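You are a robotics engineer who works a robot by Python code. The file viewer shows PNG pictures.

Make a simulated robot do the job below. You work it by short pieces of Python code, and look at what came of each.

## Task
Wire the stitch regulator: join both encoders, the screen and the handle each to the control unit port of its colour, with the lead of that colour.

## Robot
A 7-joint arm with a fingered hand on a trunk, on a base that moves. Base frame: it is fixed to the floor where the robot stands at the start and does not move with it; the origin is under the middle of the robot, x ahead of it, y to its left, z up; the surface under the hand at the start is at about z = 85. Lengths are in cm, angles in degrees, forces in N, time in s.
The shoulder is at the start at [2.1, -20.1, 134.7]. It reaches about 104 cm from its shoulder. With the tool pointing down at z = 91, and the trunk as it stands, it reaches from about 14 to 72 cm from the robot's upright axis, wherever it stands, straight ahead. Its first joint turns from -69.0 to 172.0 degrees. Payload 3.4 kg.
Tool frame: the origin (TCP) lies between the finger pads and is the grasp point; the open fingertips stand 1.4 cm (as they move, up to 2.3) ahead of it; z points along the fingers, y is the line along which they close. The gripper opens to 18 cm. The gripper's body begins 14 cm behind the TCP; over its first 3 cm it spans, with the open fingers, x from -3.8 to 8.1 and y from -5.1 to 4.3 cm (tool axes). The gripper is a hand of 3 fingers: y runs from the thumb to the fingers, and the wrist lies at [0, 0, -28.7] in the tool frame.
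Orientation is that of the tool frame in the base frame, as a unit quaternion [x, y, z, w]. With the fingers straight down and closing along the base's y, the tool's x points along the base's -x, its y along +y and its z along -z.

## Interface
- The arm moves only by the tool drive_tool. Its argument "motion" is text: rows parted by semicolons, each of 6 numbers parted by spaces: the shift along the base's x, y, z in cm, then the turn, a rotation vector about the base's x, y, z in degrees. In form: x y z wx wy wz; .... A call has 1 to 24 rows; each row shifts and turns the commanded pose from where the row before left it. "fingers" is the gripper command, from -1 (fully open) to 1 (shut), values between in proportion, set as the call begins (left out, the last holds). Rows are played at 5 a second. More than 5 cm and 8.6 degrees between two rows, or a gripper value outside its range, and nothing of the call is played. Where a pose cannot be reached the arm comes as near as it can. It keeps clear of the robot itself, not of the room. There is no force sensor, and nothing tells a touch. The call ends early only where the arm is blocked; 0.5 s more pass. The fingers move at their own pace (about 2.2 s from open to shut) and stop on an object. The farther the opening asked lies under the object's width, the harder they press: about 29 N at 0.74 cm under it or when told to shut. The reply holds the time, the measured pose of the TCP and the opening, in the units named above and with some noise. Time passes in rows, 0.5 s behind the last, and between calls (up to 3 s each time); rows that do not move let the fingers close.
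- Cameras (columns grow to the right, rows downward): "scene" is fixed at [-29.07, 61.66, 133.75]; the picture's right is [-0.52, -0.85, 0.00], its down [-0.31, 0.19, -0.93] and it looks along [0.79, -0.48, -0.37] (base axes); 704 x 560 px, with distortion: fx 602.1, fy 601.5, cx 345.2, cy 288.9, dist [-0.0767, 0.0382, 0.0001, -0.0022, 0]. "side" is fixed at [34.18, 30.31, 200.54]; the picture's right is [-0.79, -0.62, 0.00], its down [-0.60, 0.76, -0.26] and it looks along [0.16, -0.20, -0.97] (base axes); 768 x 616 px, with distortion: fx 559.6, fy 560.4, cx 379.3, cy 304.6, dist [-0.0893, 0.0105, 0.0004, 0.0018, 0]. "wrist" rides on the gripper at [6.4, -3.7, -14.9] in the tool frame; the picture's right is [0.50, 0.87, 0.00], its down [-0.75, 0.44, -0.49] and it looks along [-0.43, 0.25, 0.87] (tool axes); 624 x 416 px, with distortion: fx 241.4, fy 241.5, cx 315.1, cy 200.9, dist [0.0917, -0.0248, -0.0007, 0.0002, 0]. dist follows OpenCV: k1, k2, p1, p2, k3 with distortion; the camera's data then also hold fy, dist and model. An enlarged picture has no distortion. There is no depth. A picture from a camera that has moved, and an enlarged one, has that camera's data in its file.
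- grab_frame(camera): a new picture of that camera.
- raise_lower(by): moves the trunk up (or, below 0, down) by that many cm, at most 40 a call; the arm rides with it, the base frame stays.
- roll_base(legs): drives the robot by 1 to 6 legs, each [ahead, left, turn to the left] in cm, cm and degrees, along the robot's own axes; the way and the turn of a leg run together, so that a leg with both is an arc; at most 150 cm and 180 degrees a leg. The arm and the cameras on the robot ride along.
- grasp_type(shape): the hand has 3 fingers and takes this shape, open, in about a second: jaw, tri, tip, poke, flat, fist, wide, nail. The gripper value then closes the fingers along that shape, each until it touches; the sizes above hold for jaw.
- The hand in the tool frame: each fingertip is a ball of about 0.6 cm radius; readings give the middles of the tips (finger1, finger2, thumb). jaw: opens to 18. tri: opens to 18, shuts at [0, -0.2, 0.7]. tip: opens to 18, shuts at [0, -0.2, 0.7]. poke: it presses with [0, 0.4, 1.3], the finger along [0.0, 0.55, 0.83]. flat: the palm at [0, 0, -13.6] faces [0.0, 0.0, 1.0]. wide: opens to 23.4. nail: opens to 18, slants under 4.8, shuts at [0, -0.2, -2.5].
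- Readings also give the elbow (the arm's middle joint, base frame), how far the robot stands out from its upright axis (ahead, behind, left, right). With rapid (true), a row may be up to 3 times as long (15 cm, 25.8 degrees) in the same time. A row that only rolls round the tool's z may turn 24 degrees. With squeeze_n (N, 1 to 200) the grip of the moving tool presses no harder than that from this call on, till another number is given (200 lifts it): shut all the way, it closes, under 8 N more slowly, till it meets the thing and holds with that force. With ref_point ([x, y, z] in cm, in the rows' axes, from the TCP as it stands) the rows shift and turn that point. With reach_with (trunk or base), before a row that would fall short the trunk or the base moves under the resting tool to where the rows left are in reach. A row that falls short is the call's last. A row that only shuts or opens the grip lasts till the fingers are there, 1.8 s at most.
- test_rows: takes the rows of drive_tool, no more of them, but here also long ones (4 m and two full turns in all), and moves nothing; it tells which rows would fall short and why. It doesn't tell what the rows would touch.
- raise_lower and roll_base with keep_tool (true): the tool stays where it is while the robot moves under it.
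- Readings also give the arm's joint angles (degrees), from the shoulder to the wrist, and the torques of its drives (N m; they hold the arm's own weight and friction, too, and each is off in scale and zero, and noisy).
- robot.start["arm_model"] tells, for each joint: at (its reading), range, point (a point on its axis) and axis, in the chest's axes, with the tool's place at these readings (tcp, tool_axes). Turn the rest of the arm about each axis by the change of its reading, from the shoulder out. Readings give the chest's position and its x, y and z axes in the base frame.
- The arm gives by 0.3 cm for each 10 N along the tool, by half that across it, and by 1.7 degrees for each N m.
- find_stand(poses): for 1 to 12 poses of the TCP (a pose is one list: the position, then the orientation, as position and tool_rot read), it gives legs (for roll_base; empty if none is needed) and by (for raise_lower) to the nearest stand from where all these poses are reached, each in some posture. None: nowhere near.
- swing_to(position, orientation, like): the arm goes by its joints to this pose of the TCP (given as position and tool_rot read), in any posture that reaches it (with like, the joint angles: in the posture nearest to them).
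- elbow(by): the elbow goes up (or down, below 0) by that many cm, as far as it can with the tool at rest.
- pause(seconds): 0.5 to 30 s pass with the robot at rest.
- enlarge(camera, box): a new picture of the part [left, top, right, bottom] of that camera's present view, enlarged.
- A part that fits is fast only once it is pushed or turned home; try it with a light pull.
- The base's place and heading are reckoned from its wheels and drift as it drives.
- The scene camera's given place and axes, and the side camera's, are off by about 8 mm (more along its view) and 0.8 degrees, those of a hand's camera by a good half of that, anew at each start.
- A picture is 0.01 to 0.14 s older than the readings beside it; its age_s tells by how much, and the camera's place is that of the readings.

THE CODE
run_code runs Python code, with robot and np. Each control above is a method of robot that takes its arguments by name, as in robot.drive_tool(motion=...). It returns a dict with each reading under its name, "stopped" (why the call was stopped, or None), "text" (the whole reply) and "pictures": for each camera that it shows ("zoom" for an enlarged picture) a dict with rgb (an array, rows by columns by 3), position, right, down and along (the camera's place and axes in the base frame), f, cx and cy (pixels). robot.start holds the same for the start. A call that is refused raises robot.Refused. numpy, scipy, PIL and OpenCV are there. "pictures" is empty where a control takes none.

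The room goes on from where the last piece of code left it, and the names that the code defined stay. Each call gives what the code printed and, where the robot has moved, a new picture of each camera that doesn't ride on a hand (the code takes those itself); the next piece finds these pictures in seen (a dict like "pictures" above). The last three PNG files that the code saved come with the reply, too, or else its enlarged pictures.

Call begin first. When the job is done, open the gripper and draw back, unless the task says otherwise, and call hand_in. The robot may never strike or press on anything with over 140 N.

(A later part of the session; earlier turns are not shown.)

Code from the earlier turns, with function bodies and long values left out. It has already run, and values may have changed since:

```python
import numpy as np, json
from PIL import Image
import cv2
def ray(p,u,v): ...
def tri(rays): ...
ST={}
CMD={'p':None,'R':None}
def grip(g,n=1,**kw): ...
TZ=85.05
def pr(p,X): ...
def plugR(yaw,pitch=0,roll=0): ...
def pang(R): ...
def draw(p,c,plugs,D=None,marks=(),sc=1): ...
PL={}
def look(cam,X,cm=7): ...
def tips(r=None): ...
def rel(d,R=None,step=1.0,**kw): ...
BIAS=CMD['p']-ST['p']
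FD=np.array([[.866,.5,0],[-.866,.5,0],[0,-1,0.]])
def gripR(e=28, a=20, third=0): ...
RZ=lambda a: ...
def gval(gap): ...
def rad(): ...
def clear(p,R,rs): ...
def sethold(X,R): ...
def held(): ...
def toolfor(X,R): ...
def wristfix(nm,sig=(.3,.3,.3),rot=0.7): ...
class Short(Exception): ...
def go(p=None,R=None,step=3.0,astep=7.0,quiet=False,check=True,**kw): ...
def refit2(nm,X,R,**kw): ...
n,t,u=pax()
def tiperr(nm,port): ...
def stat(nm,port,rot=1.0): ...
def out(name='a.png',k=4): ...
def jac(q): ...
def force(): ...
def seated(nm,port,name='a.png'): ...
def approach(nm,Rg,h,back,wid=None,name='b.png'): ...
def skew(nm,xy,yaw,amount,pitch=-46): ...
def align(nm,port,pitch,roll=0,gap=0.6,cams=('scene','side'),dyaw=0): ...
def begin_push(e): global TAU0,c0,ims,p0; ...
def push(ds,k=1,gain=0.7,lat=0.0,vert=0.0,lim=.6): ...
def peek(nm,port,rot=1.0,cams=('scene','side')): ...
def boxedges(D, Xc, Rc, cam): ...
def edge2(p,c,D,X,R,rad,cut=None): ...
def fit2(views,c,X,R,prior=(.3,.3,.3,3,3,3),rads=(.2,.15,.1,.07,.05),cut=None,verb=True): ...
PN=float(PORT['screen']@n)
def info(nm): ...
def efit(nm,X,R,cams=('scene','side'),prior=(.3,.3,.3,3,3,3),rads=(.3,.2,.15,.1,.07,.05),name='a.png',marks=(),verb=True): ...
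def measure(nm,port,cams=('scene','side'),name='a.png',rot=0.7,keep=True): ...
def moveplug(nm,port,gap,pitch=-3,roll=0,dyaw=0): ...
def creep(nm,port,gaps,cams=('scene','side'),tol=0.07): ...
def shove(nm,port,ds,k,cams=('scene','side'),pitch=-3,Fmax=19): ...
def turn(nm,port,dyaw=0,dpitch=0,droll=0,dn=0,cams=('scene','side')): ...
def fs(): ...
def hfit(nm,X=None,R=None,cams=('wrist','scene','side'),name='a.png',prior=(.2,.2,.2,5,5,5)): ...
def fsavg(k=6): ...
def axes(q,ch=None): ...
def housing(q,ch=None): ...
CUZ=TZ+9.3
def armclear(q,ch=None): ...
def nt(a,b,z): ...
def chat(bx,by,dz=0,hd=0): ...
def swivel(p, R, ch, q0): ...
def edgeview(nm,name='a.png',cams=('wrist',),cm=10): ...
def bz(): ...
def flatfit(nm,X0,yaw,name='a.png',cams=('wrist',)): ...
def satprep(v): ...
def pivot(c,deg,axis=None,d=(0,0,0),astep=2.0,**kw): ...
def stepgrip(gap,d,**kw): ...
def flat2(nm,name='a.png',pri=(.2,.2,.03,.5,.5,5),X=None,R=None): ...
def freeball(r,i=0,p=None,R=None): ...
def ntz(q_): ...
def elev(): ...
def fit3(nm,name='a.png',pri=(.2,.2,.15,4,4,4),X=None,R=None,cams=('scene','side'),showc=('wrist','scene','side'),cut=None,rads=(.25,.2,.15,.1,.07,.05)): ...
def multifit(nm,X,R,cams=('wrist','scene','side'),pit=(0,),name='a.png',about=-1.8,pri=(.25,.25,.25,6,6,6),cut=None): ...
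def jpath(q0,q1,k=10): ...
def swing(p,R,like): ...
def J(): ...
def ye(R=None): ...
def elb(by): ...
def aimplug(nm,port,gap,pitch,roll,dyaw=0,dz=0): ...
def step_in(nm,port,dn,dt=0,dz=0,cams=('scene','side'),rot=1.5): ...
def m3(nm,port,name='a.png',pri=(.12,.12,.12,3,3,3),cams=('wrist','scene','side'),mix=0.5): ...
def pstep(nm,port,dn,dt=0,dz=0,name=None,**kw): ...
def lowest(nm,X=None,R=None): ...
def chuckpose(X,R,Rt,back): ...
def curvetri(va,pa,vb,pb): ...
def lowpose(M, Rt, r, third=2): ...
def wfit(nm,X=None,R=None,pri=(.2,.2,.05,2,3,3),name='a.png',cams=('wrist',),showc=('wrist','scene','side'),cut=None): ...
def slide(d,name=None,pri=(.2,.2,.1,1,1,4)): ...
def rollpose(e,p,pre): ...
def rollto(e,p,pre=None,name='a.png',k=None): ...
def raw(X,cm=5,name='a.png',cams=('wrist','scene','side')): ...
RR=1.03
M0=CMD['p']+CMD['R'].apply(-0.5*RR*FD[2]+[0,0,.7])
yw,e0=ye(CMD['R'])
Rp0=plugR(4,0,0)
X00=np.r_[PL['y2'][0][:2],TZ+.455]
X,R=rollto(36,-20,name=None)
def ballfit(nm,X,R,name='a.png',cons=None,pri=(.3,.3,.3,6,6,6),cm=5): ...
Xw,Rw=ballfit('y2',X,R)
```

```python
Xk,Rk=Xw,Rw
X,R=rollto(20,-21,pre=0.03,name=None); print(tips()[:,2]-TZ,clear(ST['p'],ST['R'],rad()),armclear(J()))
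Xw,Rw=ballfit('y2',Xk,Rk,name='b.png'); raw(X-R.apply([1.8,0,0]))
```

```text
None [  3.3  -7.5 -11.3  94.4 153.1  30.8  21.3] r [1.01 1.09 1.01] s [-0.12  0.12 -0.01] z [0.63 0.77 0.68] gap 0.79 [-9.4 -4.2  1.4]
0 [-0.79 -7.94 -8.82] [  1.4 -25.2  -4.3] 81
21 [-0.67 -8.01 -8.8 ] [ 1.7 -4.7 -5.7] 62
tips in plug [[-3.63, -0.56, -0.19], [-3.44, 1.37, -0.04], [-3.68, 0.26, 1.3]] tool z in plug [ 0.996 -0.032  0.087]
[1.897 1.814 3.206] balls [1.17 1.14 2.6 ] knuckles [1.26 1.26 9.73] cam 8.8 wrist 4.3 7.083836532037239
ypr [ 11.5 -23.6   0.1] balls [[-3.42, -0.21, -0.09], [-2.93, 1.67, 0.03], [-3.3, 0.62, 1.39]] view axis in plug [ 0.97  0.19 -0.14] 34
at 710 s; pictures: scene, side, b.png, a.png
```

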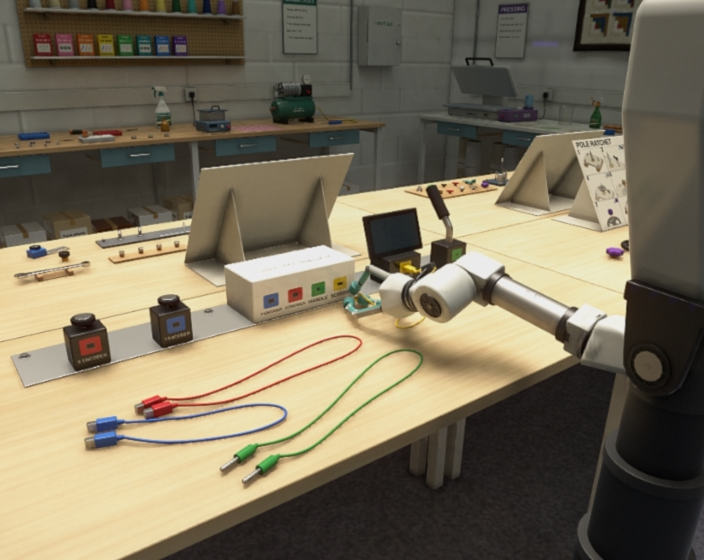

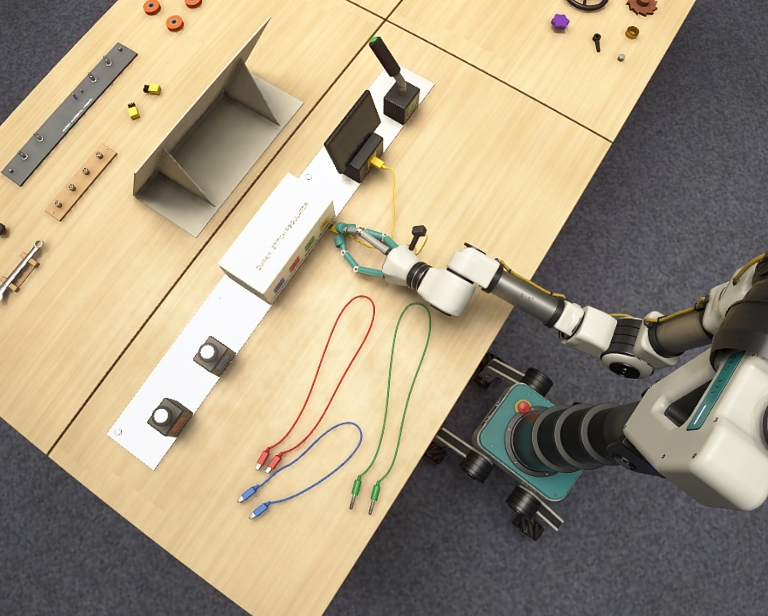

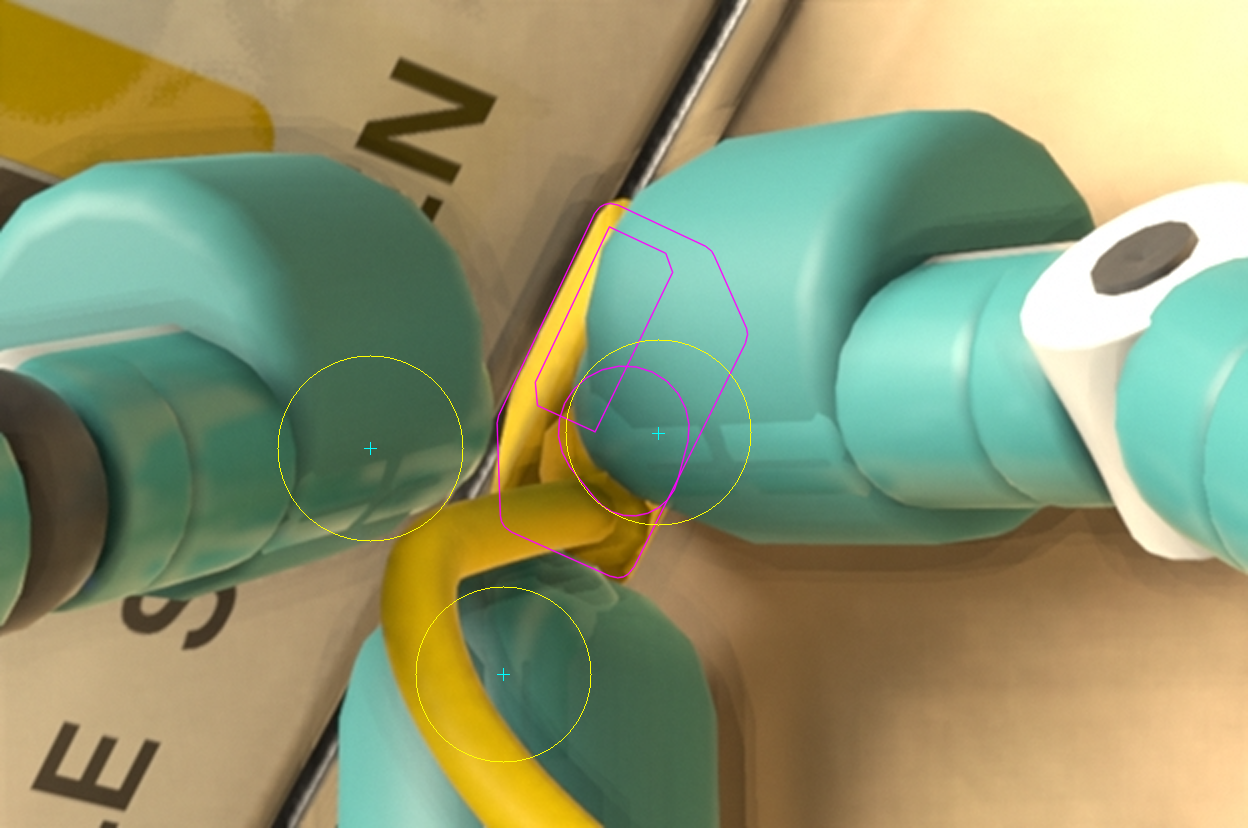

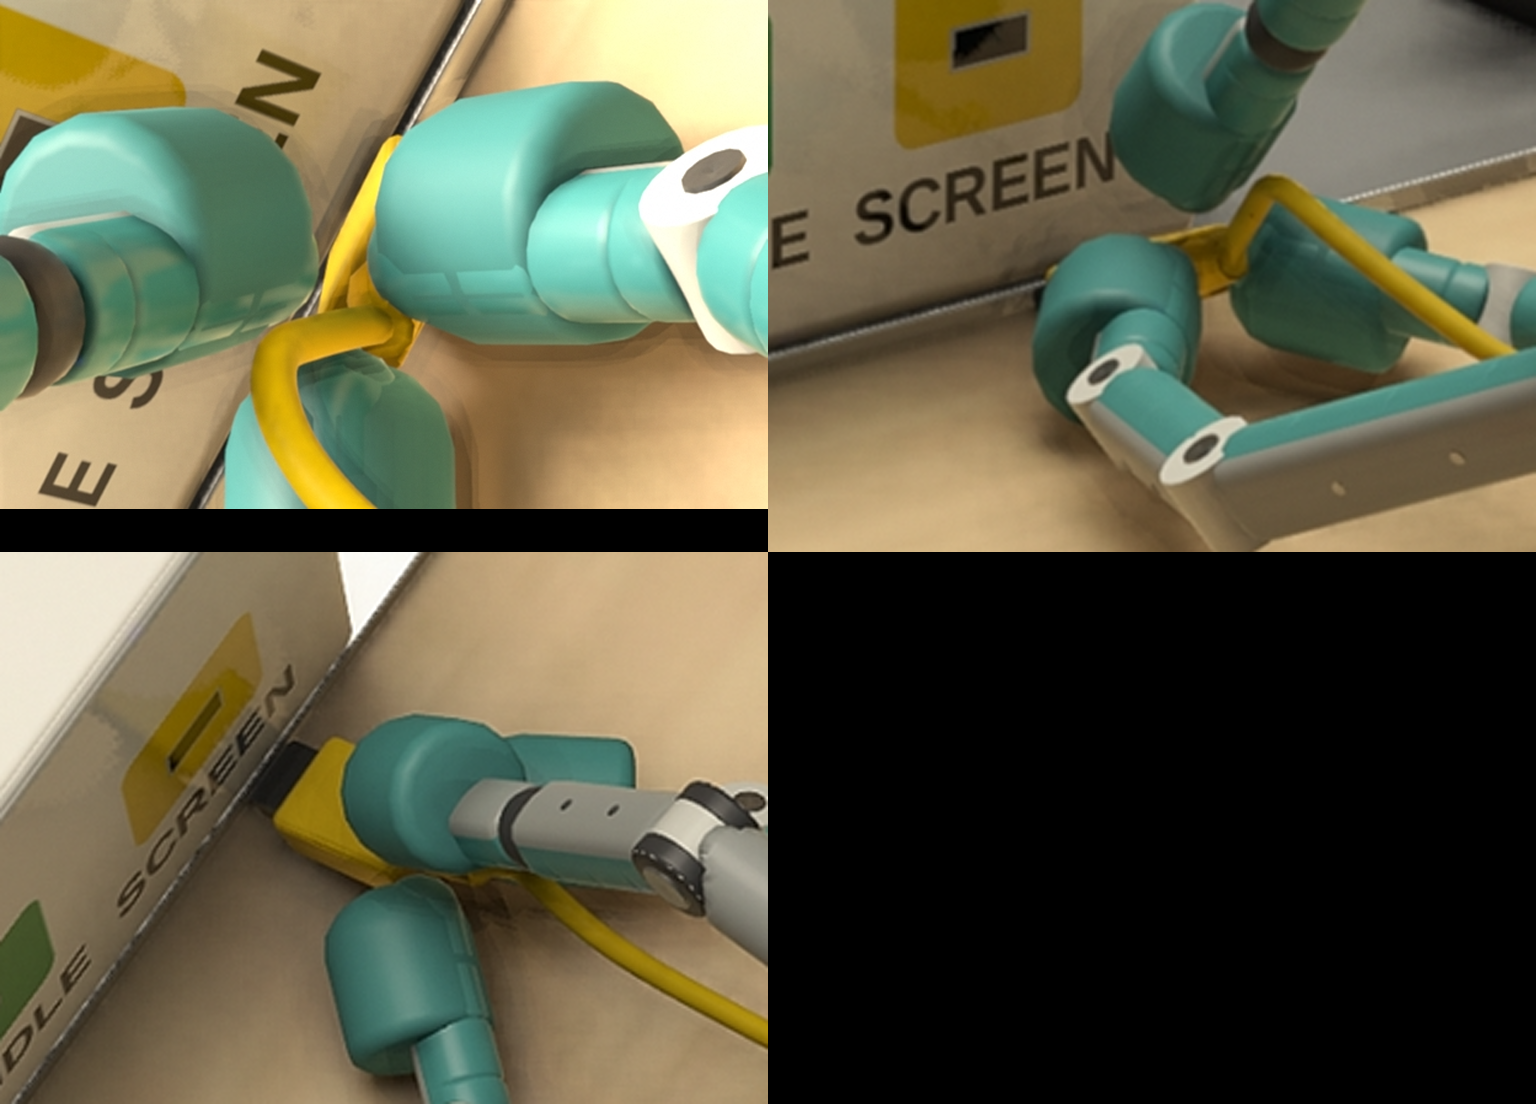

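```python
grip(gval(0.35),5,squeeze_n=3); print(fs())
rel(-n*.25,step=.08); print(fs())
X,R=multifit('y2',X,R,pit=(0,),pri=(.15,.2,.15,4,4,4),name=None,cut=PN-.3)
raw(X-R.apply([1.8,0,0]))
```

```text
gap 0.2 tips [[0.96, 0.46, 0.67], [-0.9, 0.55, 0.77], [0.02, -0.31, 0.63]] pos [68.46, -1.6, 87.57]
r [1.06 1.05 0.31] s [-0.08 -0.03  0.02] z [0.67 0.77 0.63] gap 0.20
r [1.06 1.05 0.31] s [-0.08 -0.03  0.02] z [0.67 0.77 0.63] gap 0.13
0 [-0.78 -7.99 -8.93] [  0.7 -18.8  -3. ] 63
tips in plug [[-3.56, -0.66, 0.24], [-3.43, 1.2, 0.26], [-3.57, 0.23, 1.07]] tool z in plug [ 1.    -0.013 -0.022]
at 713 s; pictures: scene, side, a.png
```

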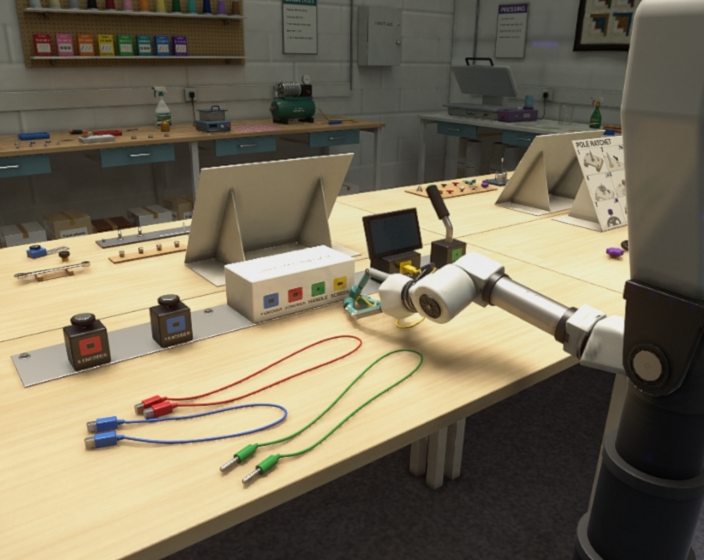

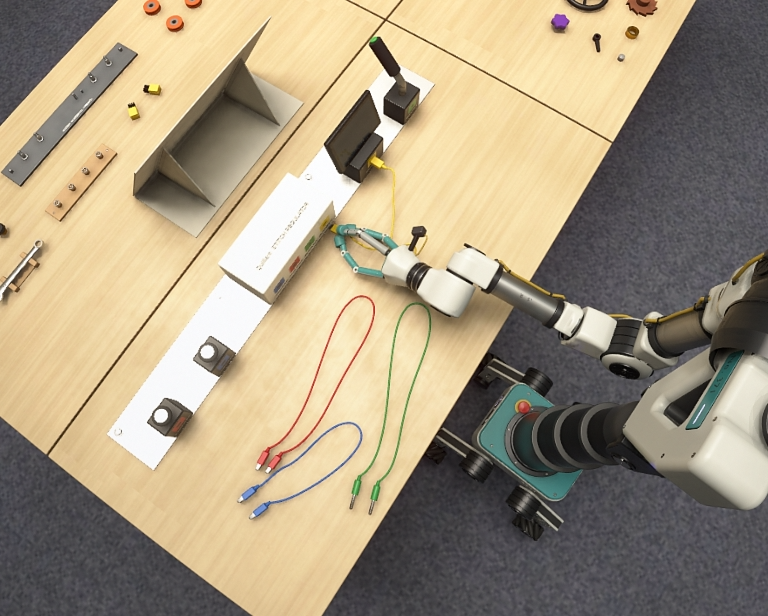

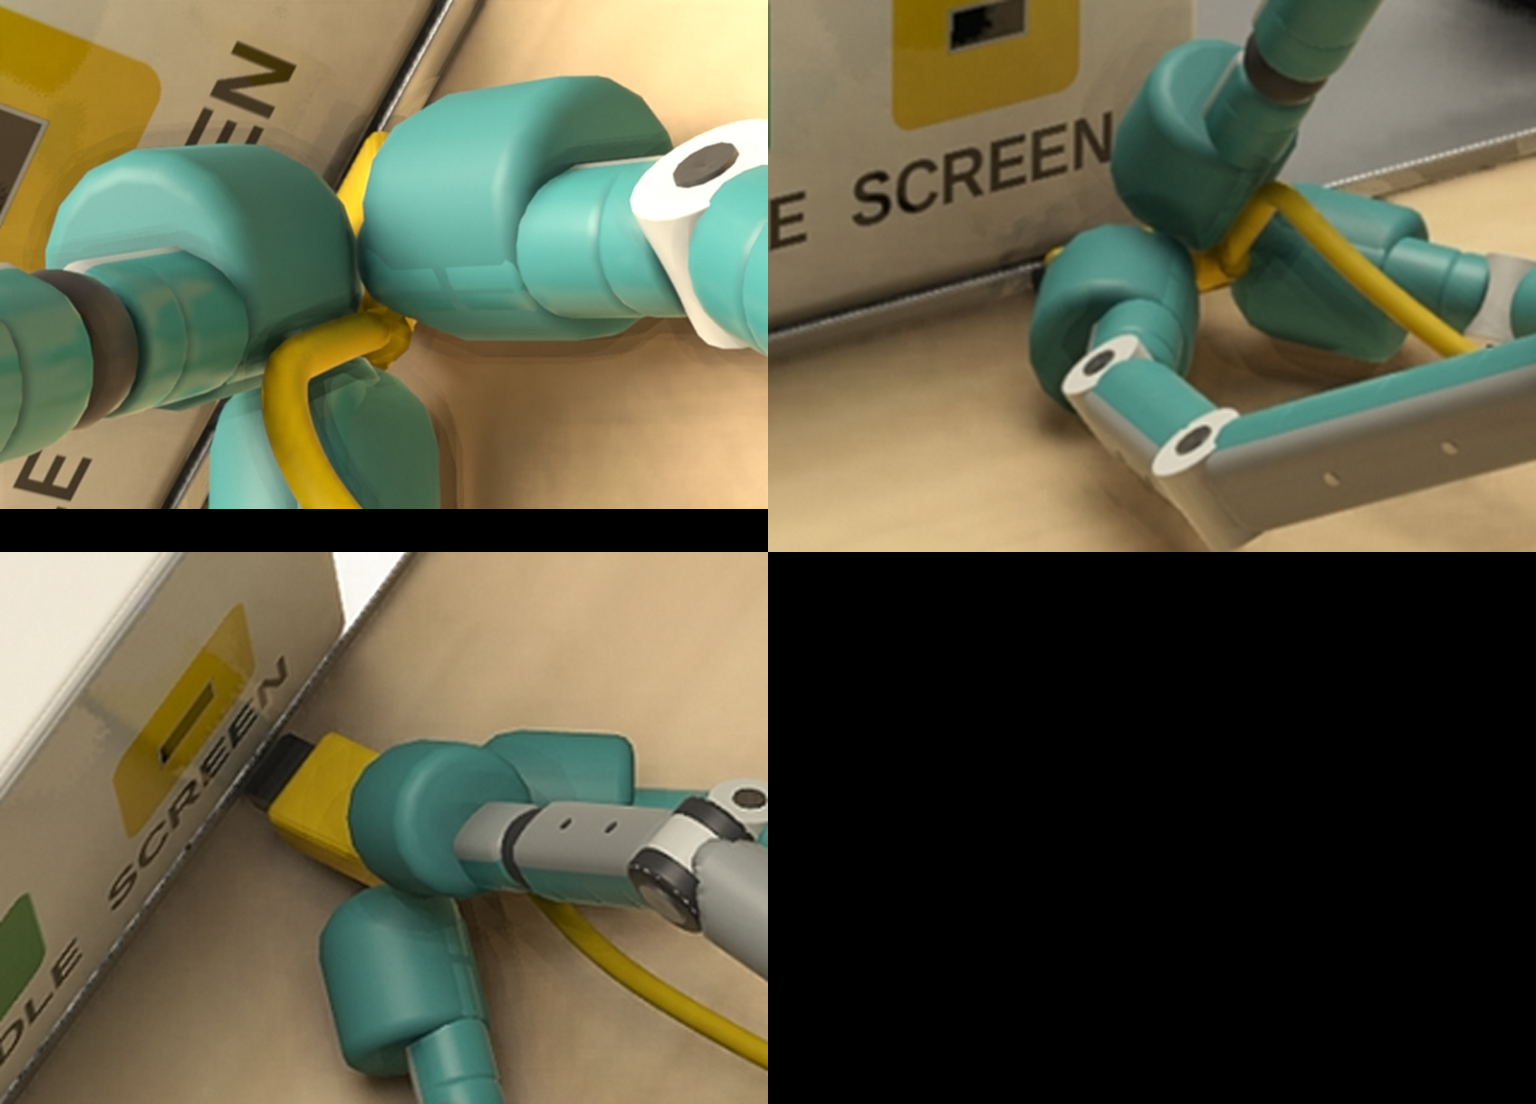

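```python
rel(-n*.6,step=.1); print(fs()); 
Xa,Ra=multifit('y2',X-n*.5,R,pit=(0,),pri=(.3,.2,.15,4,4,4),name=None,cut=PN-.3)
rel(u*.7,step=.1); print(fs())
X,R=multifit('y2',Xa+u*.35,Ra,pit=(0,-8),about=-3.4,pri=(.3,.2,.3,4,4,4),name=None,cut=PN-.3); print(lowest('y2'))
raw(X-R.apply([1.8,0,0]))
```

```text
r [1.06 1.05 0.18] s [-0.08 -0.03 -0.06] z [0.67 0.77 0.69] gap 0.09
0 [-1.36 -8.34 -8.83] [ -5.8 -23.5 -10.2] 73
tips in plug [[-3.5, -0.82, -0.44], [-3.56, 1.03, -0.26], [-3.61, 0.09, 0.34]] tool z in plug [0.994 0.079 0.074]
r [1.06 1.05 0.18] s [-0.08 -0.03 -0.06] z [0.67 0.77 0.69] gap 0.09
0 [-1.35 -8.37 -8.19] [ -5.7 -22.7  -8.3] 75
-8 [-1.66 -8.38 -8.74] [ -0.3 -27.9  -7.9] 41
tips in plug [[-3.61, -0.72, -0.2], [-3.67, 1.14, -0.08], [-3.71, 0.22, 0.55]] tool z in plug [0.995 0.082 0.057]
0.5321522934252982
at 717 s; pictures: scene, side, a.png
```

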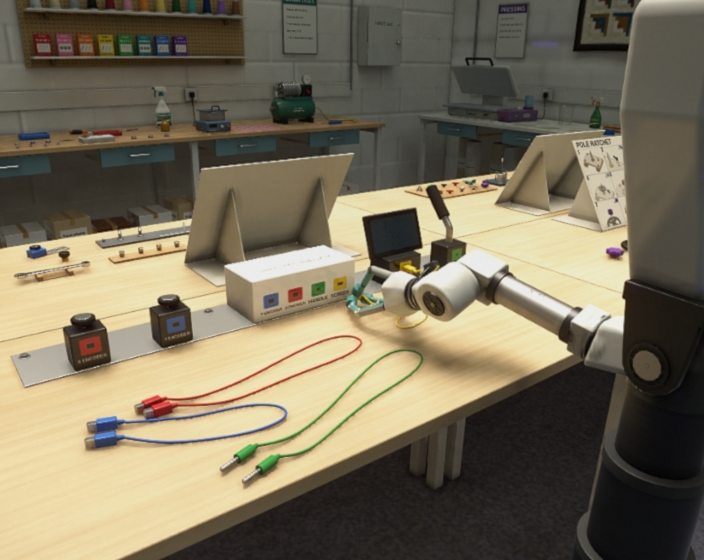

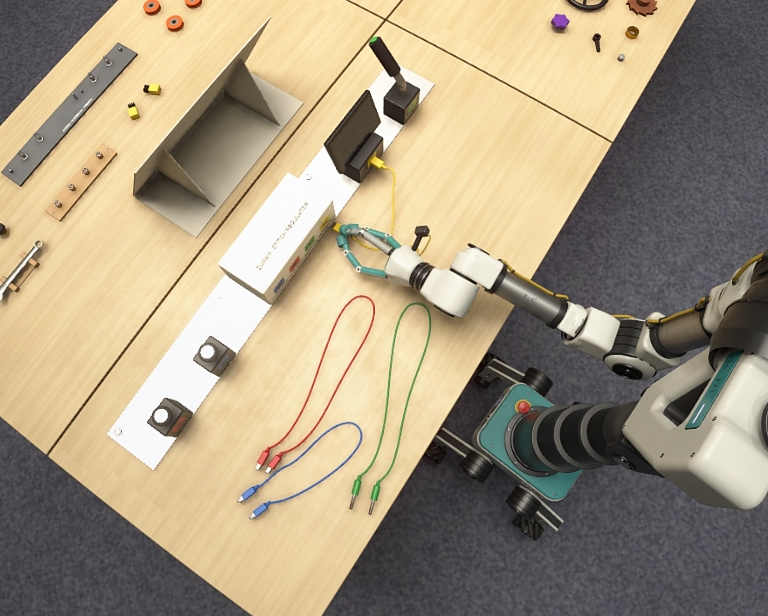

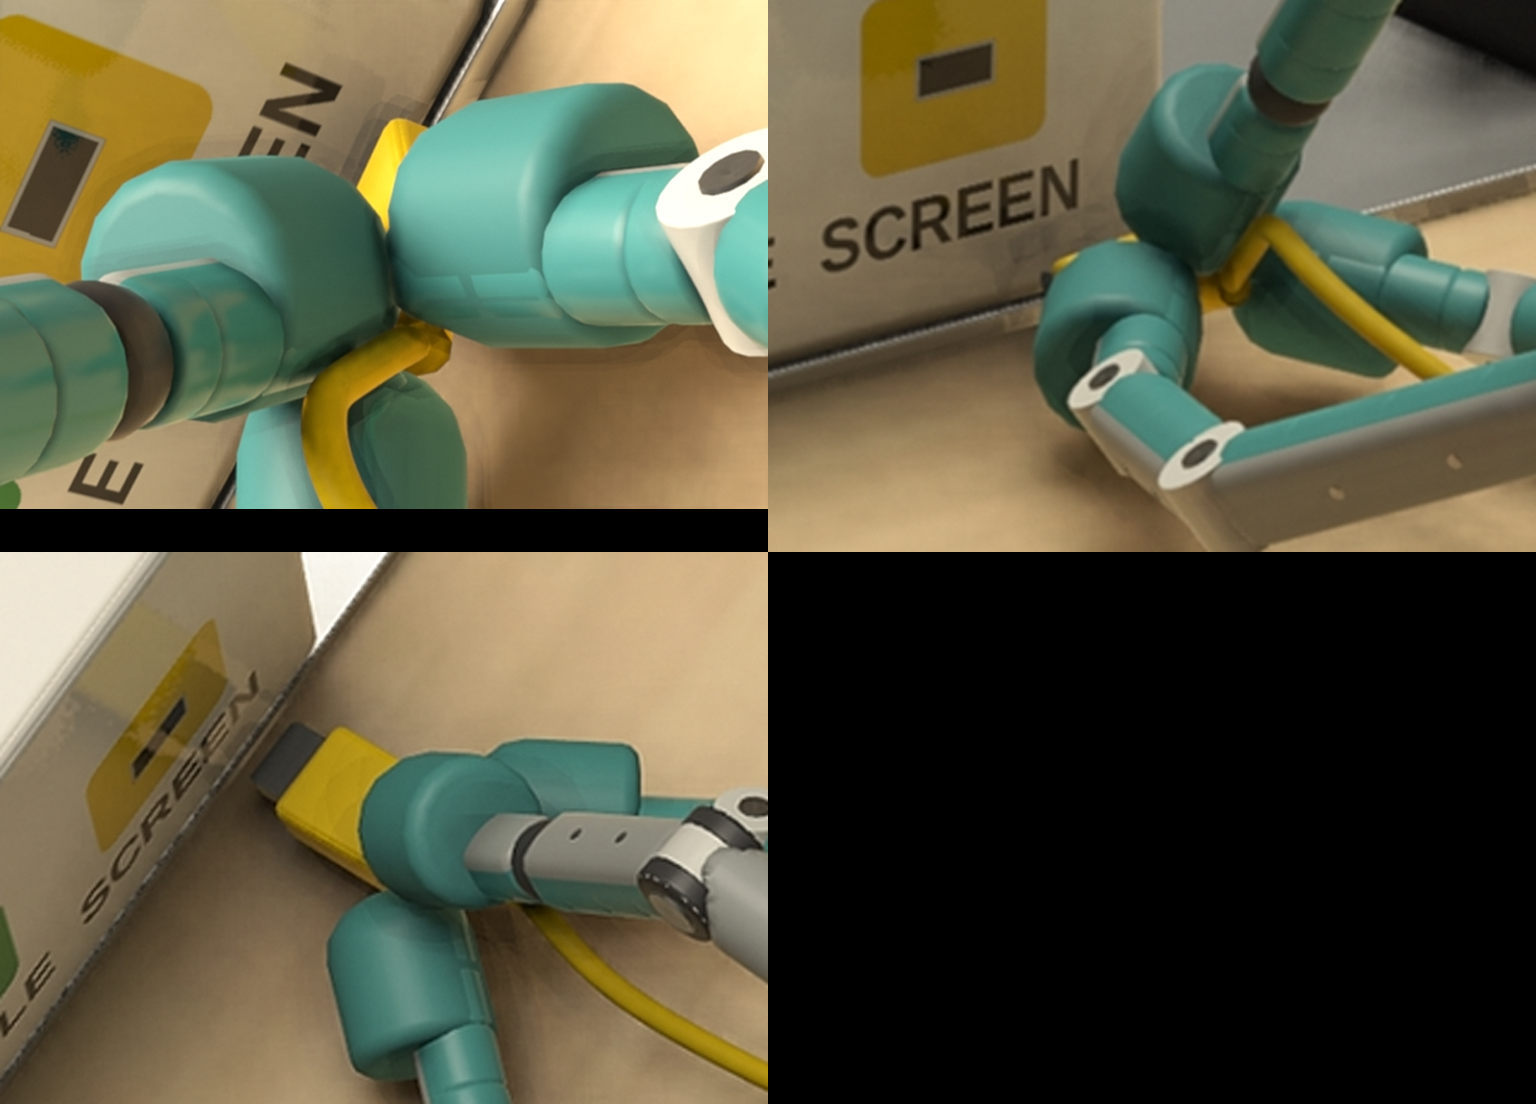

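```python
sethold(X,R)
rel(-n*.6,step=.15); rel(u*1.5,step=.2); print(fs())
X,R=held()
Xt=nt(PN-2.2,-7.0,CUZ+1.6); Rt=RZ(5)*gripR(2,0,2)
Pt=Xt-Rt.apply(ST['hX']); print(pang(Rt*ST['hR']))
go(Pt+BIAS,Rt,step=.4,astep=1.0,quiet=True); print(fs(),J(),armclear(J()))
X,R=held(); X,R=multifit('y2',X,R,pit=(0,-6,6),about=-3.4,pri=(.3,.3,.3,6,6,6),name='b.png'); sethold(X,R)
raw(X-R.apply([1.8,0,0]))
```

```text
r [1.06 1.05 0.18] s [-0.08 -0.03 -0.06] z [0.67 0.77 0.69] gap 0.09
[-0.037 -4.739 -6.648]
r [1.06 1.05 0.18] s [-0.08 -0.03 -0.06] z [0.67 0.77 0.69] gap 0.09 [ -1.9  -3.7 -13.8 103.1 145.4  15.9  29.5] 6.828551591918284
0 [-2.35 -6.92  1.72] [ 4.4 -7.3 -0.9] 111
-6 [-2.34 -6.94  1.71] [  1.6  -8.2 -11.7] 108
6 [-2.4  -6.89  1.9 ] [  1.7  -7.3 -20.9] 90
tips in plug [[-3.4, -0.62, -0.36], [-3.31, 1.24, -0.41], [-3.45, 0.39, 0.29]] tool z in plug [0.996 0.007 0.092]
at 724 s; pictures: scene, side, b.png, a.png
```

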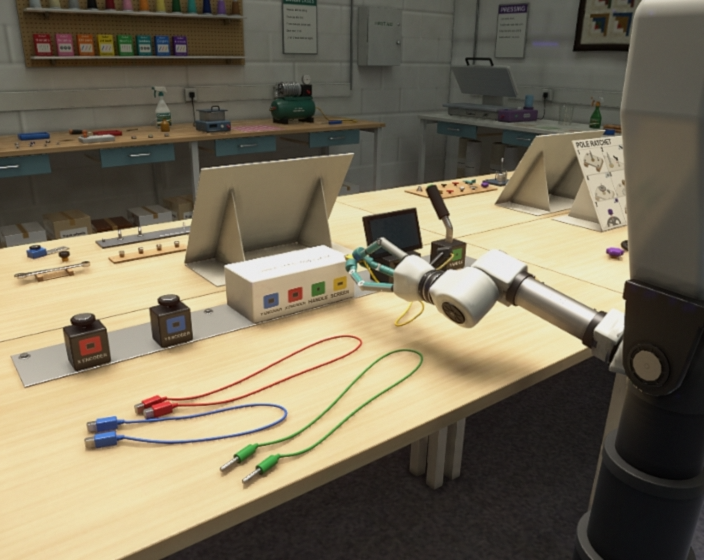

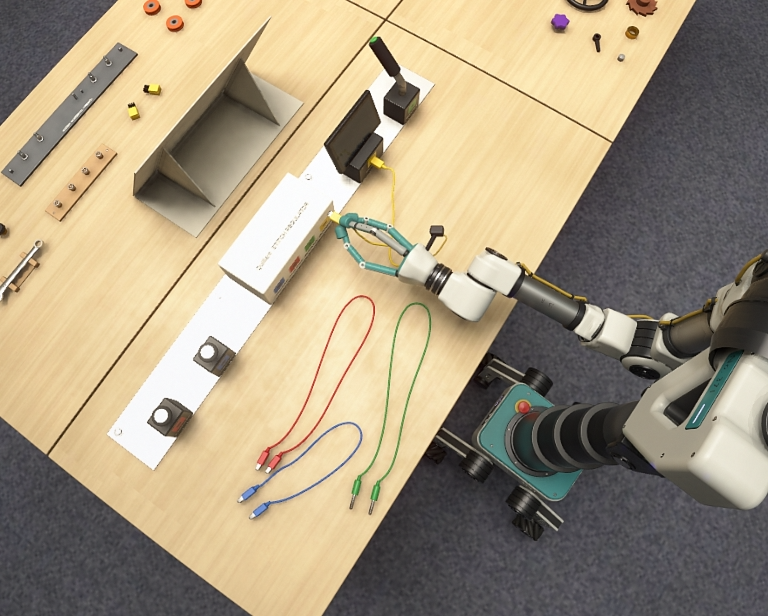

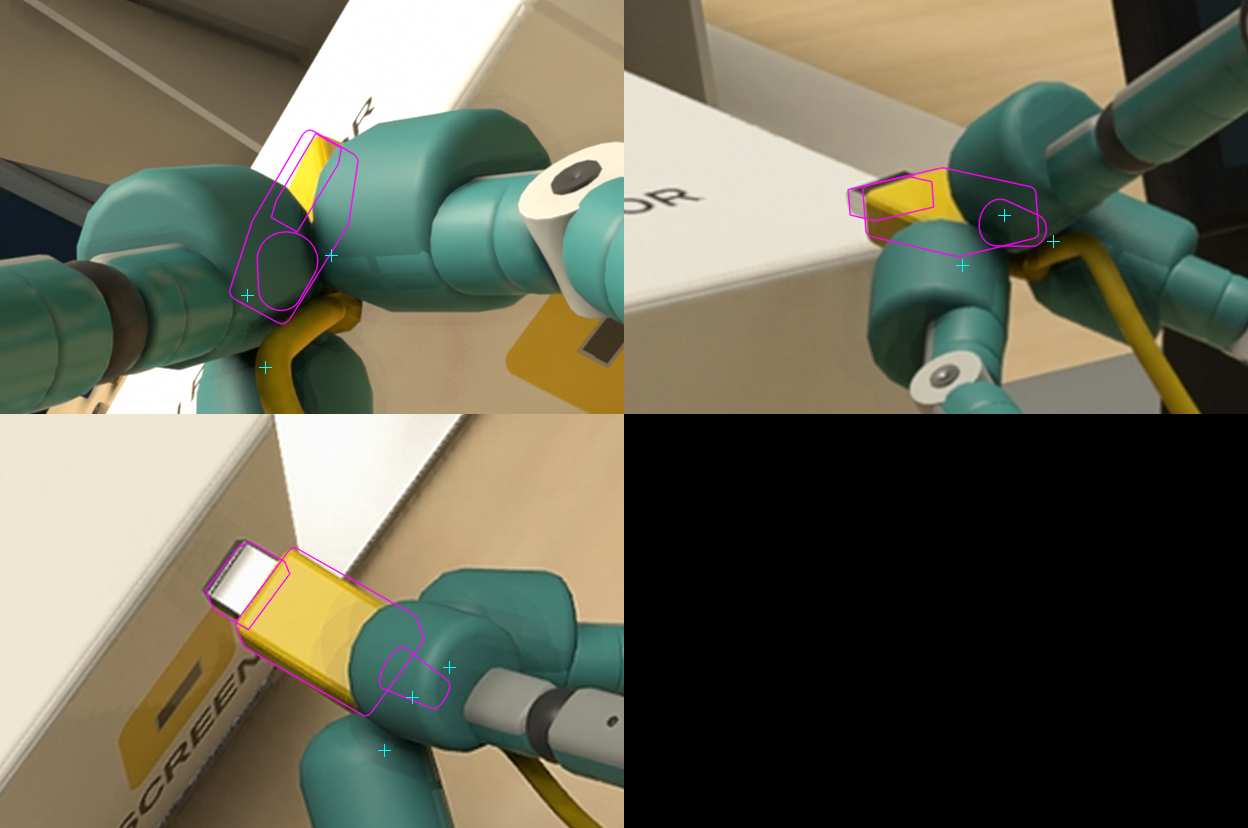

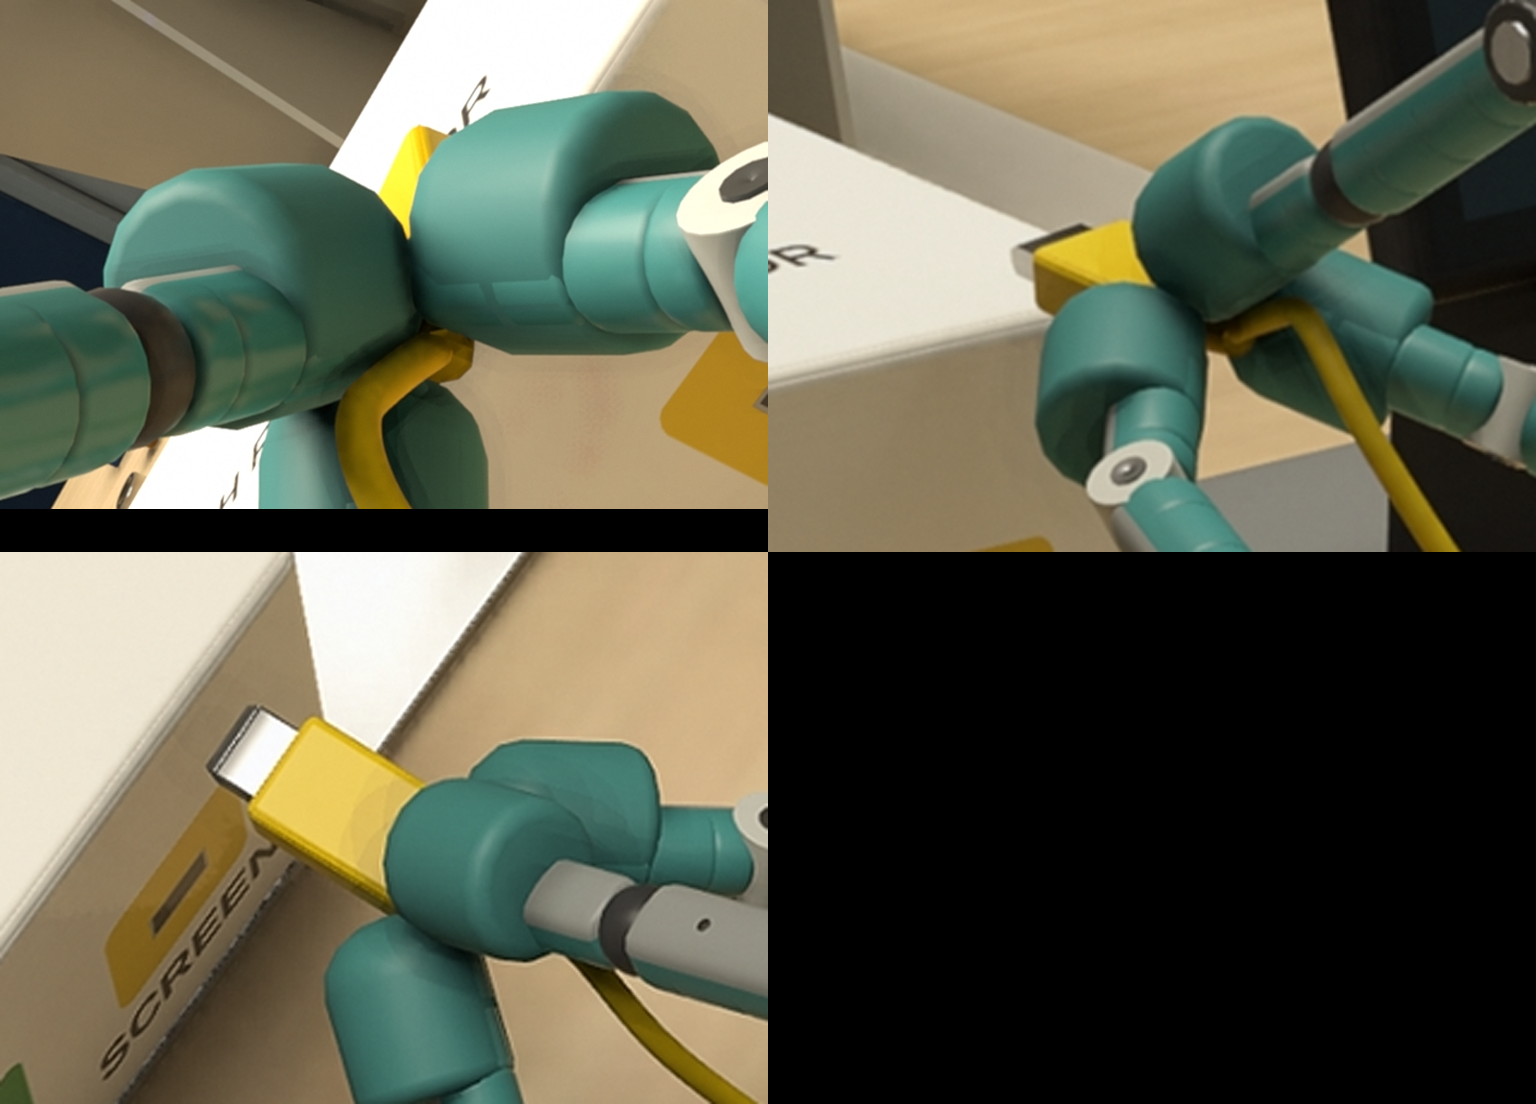

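```python
X,R=multifit('y2',X,plugR(3,0,0),pit=(0,5,10,15),about=0.0,pri=(.3,.3,.3,4,3,3),name='b.png'); sethold(X,R)
```

```text
0 [-2.34 -6.92  1.72] [ 3.9 -7.2 -1.2] 104
5 [-2.3  -6.93  1.68] [ 4.5 -4.2 -0.8] 98
10 [-2.33 -6.93  1.71] [ 4.  -5.4 -1.6] 101
15 [-2.34 -6.92  1.72] [ 4.1 -6.8 -1.4] 103
tips in plug [[-3.41, -0.65, -0.35], [-3.33, 1.21, -0.4], [-3.47, 0.36, 0.3]] tool z in plug [0.996 0.015 0.091]
at 724 s; pictures: b.png
```

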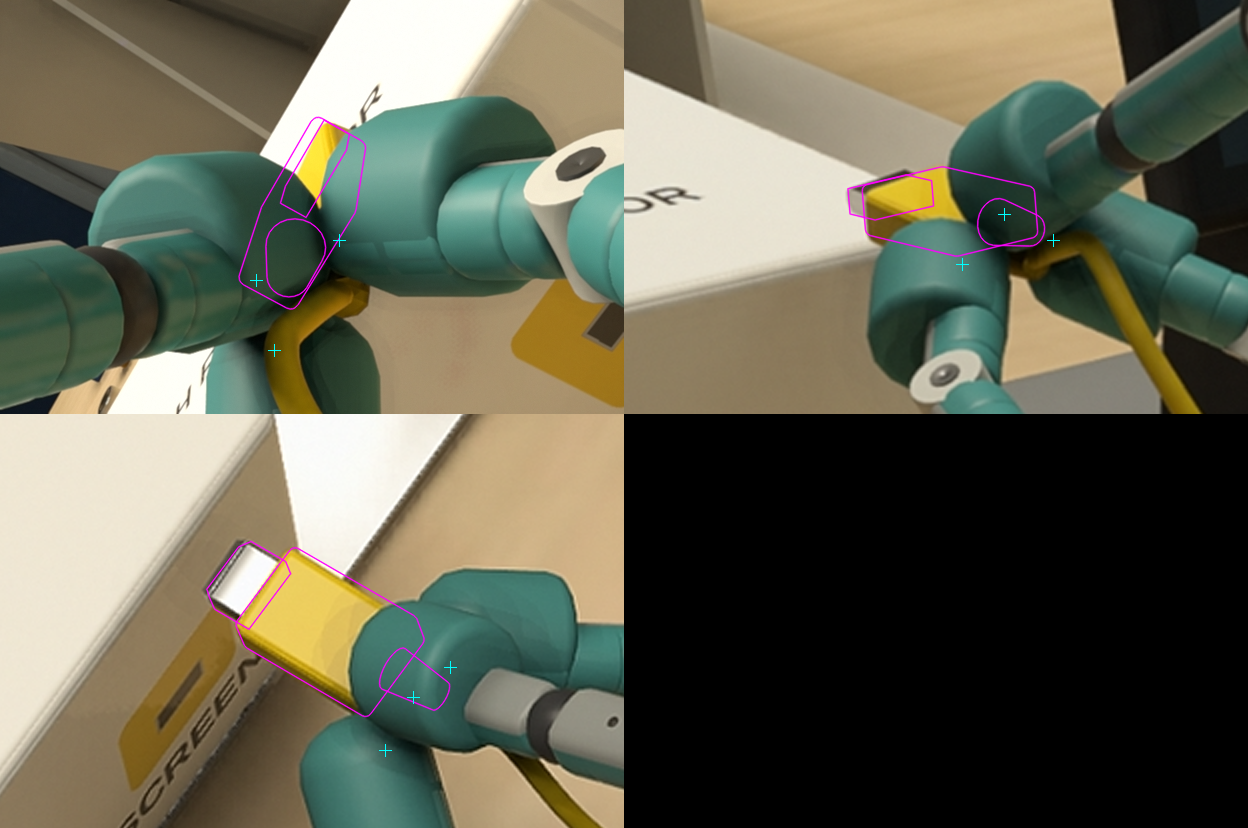

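```python
def px(i,a,b):
    v=ST['V'][i]; x,y,sc=v['_crop']; a-=624*(i%2); b-=414*(i//2); return ray(v,(a+x+.5)/sc-.5,(b+y+.5)/sc-.5)
E,err=tri([px(0,350,297),px(1,1031,265)]); print(ntz(E),err)
d=X-E; print(np.linalg.norm(d),np.degrees(np.arctan2(d[1],d[0])),np.degrees(np.arcsin(d[2]/np.linalg.norm(d))))
print(bz())
```

```text
[-5.92 -6.96  1.41] [0.096, 0.096]
3.593294558627238 5.691362861421478 4.929743042225973
balls n,t,z [[-5.78, -7.51, 1.81], [-5.68, -5.65, 1.71], [-5.73, -6.49, 2.45]]
at 724 s; pictures: none, as the robot has not moved
```

```python
R=plugR(4.8,5,-1); PL['y2']=(X,R); sethold(X,R)
off=CMD['p']-ST['p']
Rn=plugR(5,-1,-1)
P1,R1=toolfor(nt(PN+2.4,-6.9,CUZ+1.3),Rn); go(P1+off,R1,step=.3,astep=.7,quiet=True); print(ye(R1),fs())
P1,R1=toolfor(nt(PN+2.4,-6.9,CUZ+0.75),Rn); go(P1+off,R1,step=.15,quiet=True)
X,R=held(); X,R=fit3('y2',name='b.png',X=X,R=R,pri=(.2,.2,.2,3,1,3)); sethold(X,R); print(bz(),lowest('y2')-9.3)
```

```text
[5.1 8. ] r [1.06 1.05 0.18] s [-0.08 -0.03 -0.06] z [0.67 0.77 0.69] gap 0.09
X [75.498 -0.58  95.103] ypr [-1.3 -0.9 -0.5] n [34, 81] rms 0.016
front n 2.64 t -7.16 z 0.75
tips in plug [[-3.6, -0.7, 0.24], [-3.79, 1.06, 0.17], [-3.58, 0.18, 0.76]] tool z in plug [ 0.986  0.107 -0.127]
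balls n,t,z [[-1.01, -7.46, 1.05], [-1.01, -5.69, 0.97], [-0.88, -6.58, 1.56]] 0.2936349955454851
at 730 s; pictures: scene, side, b.png
```

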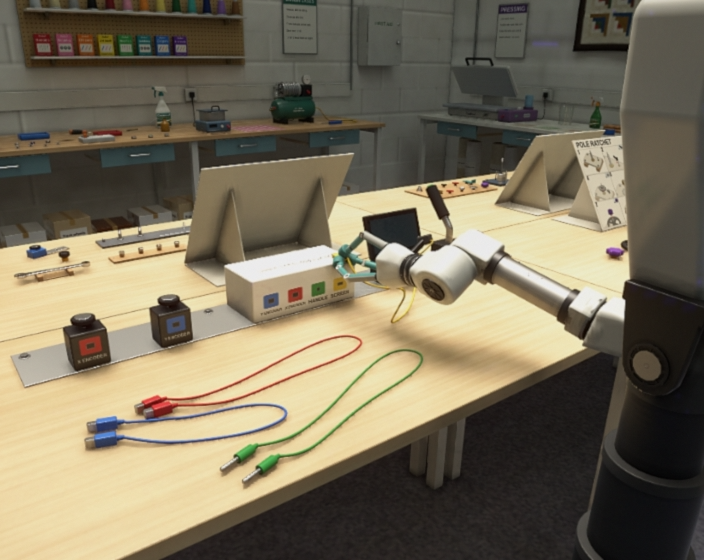

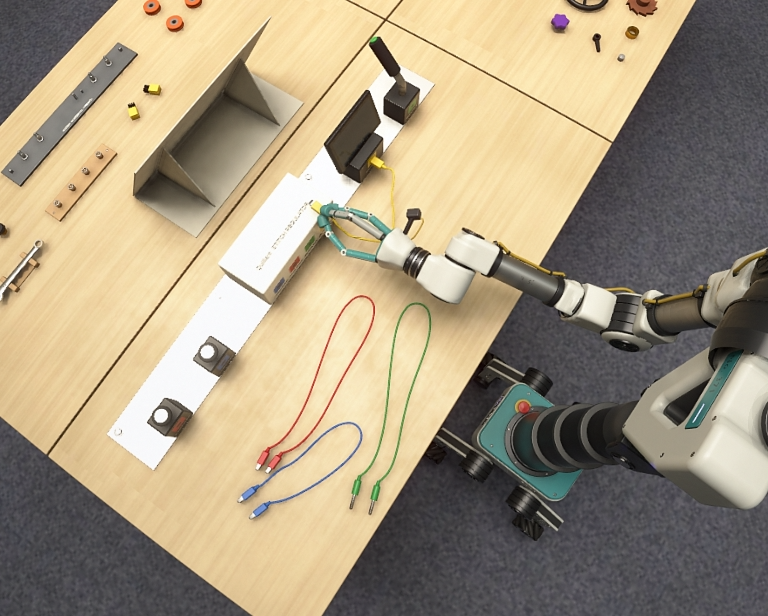

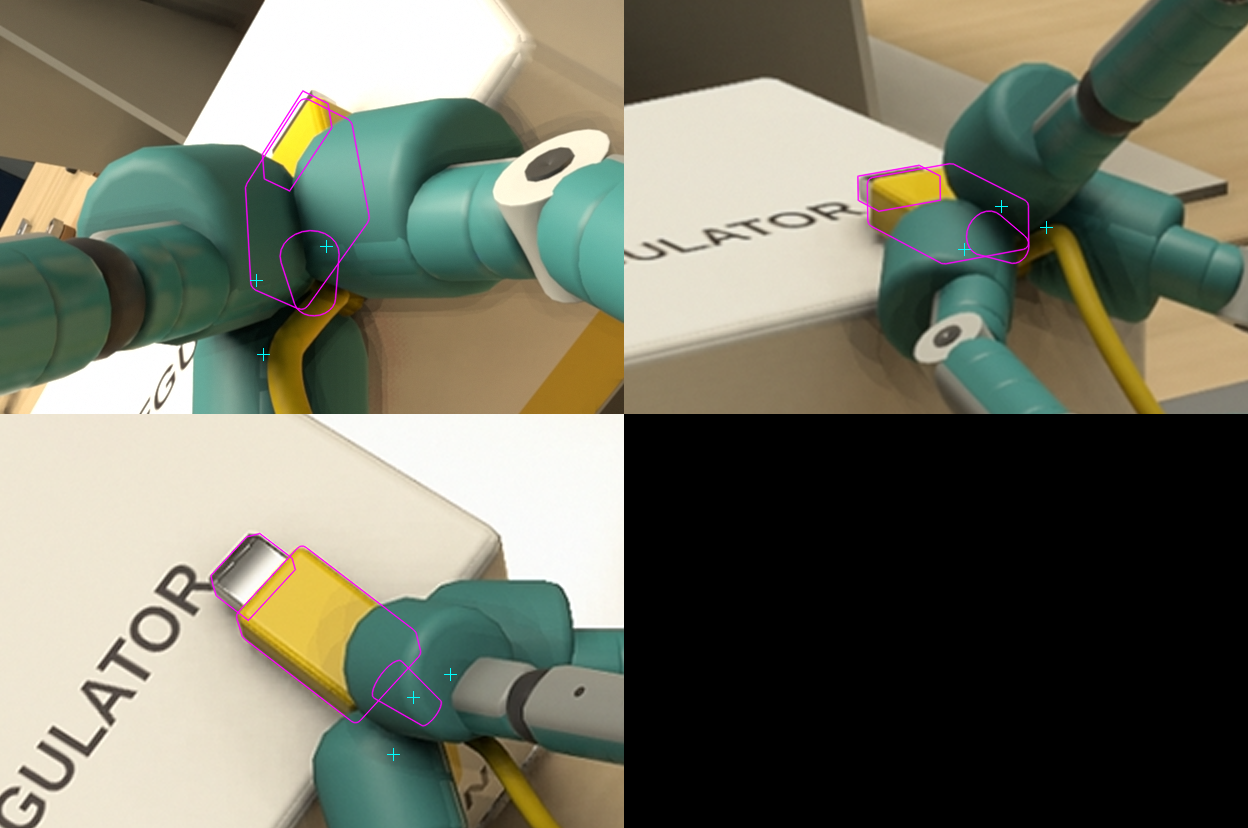

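```python
print(fs()); raw(X-R.apply([2.2,0,0]))
```

```text
r [0.97 1.02 0.11] s [-0.08  0.02  0.  ] z [0.62 0.63 0.67] gap 0.02
at 730 s; pictures: a.png
```

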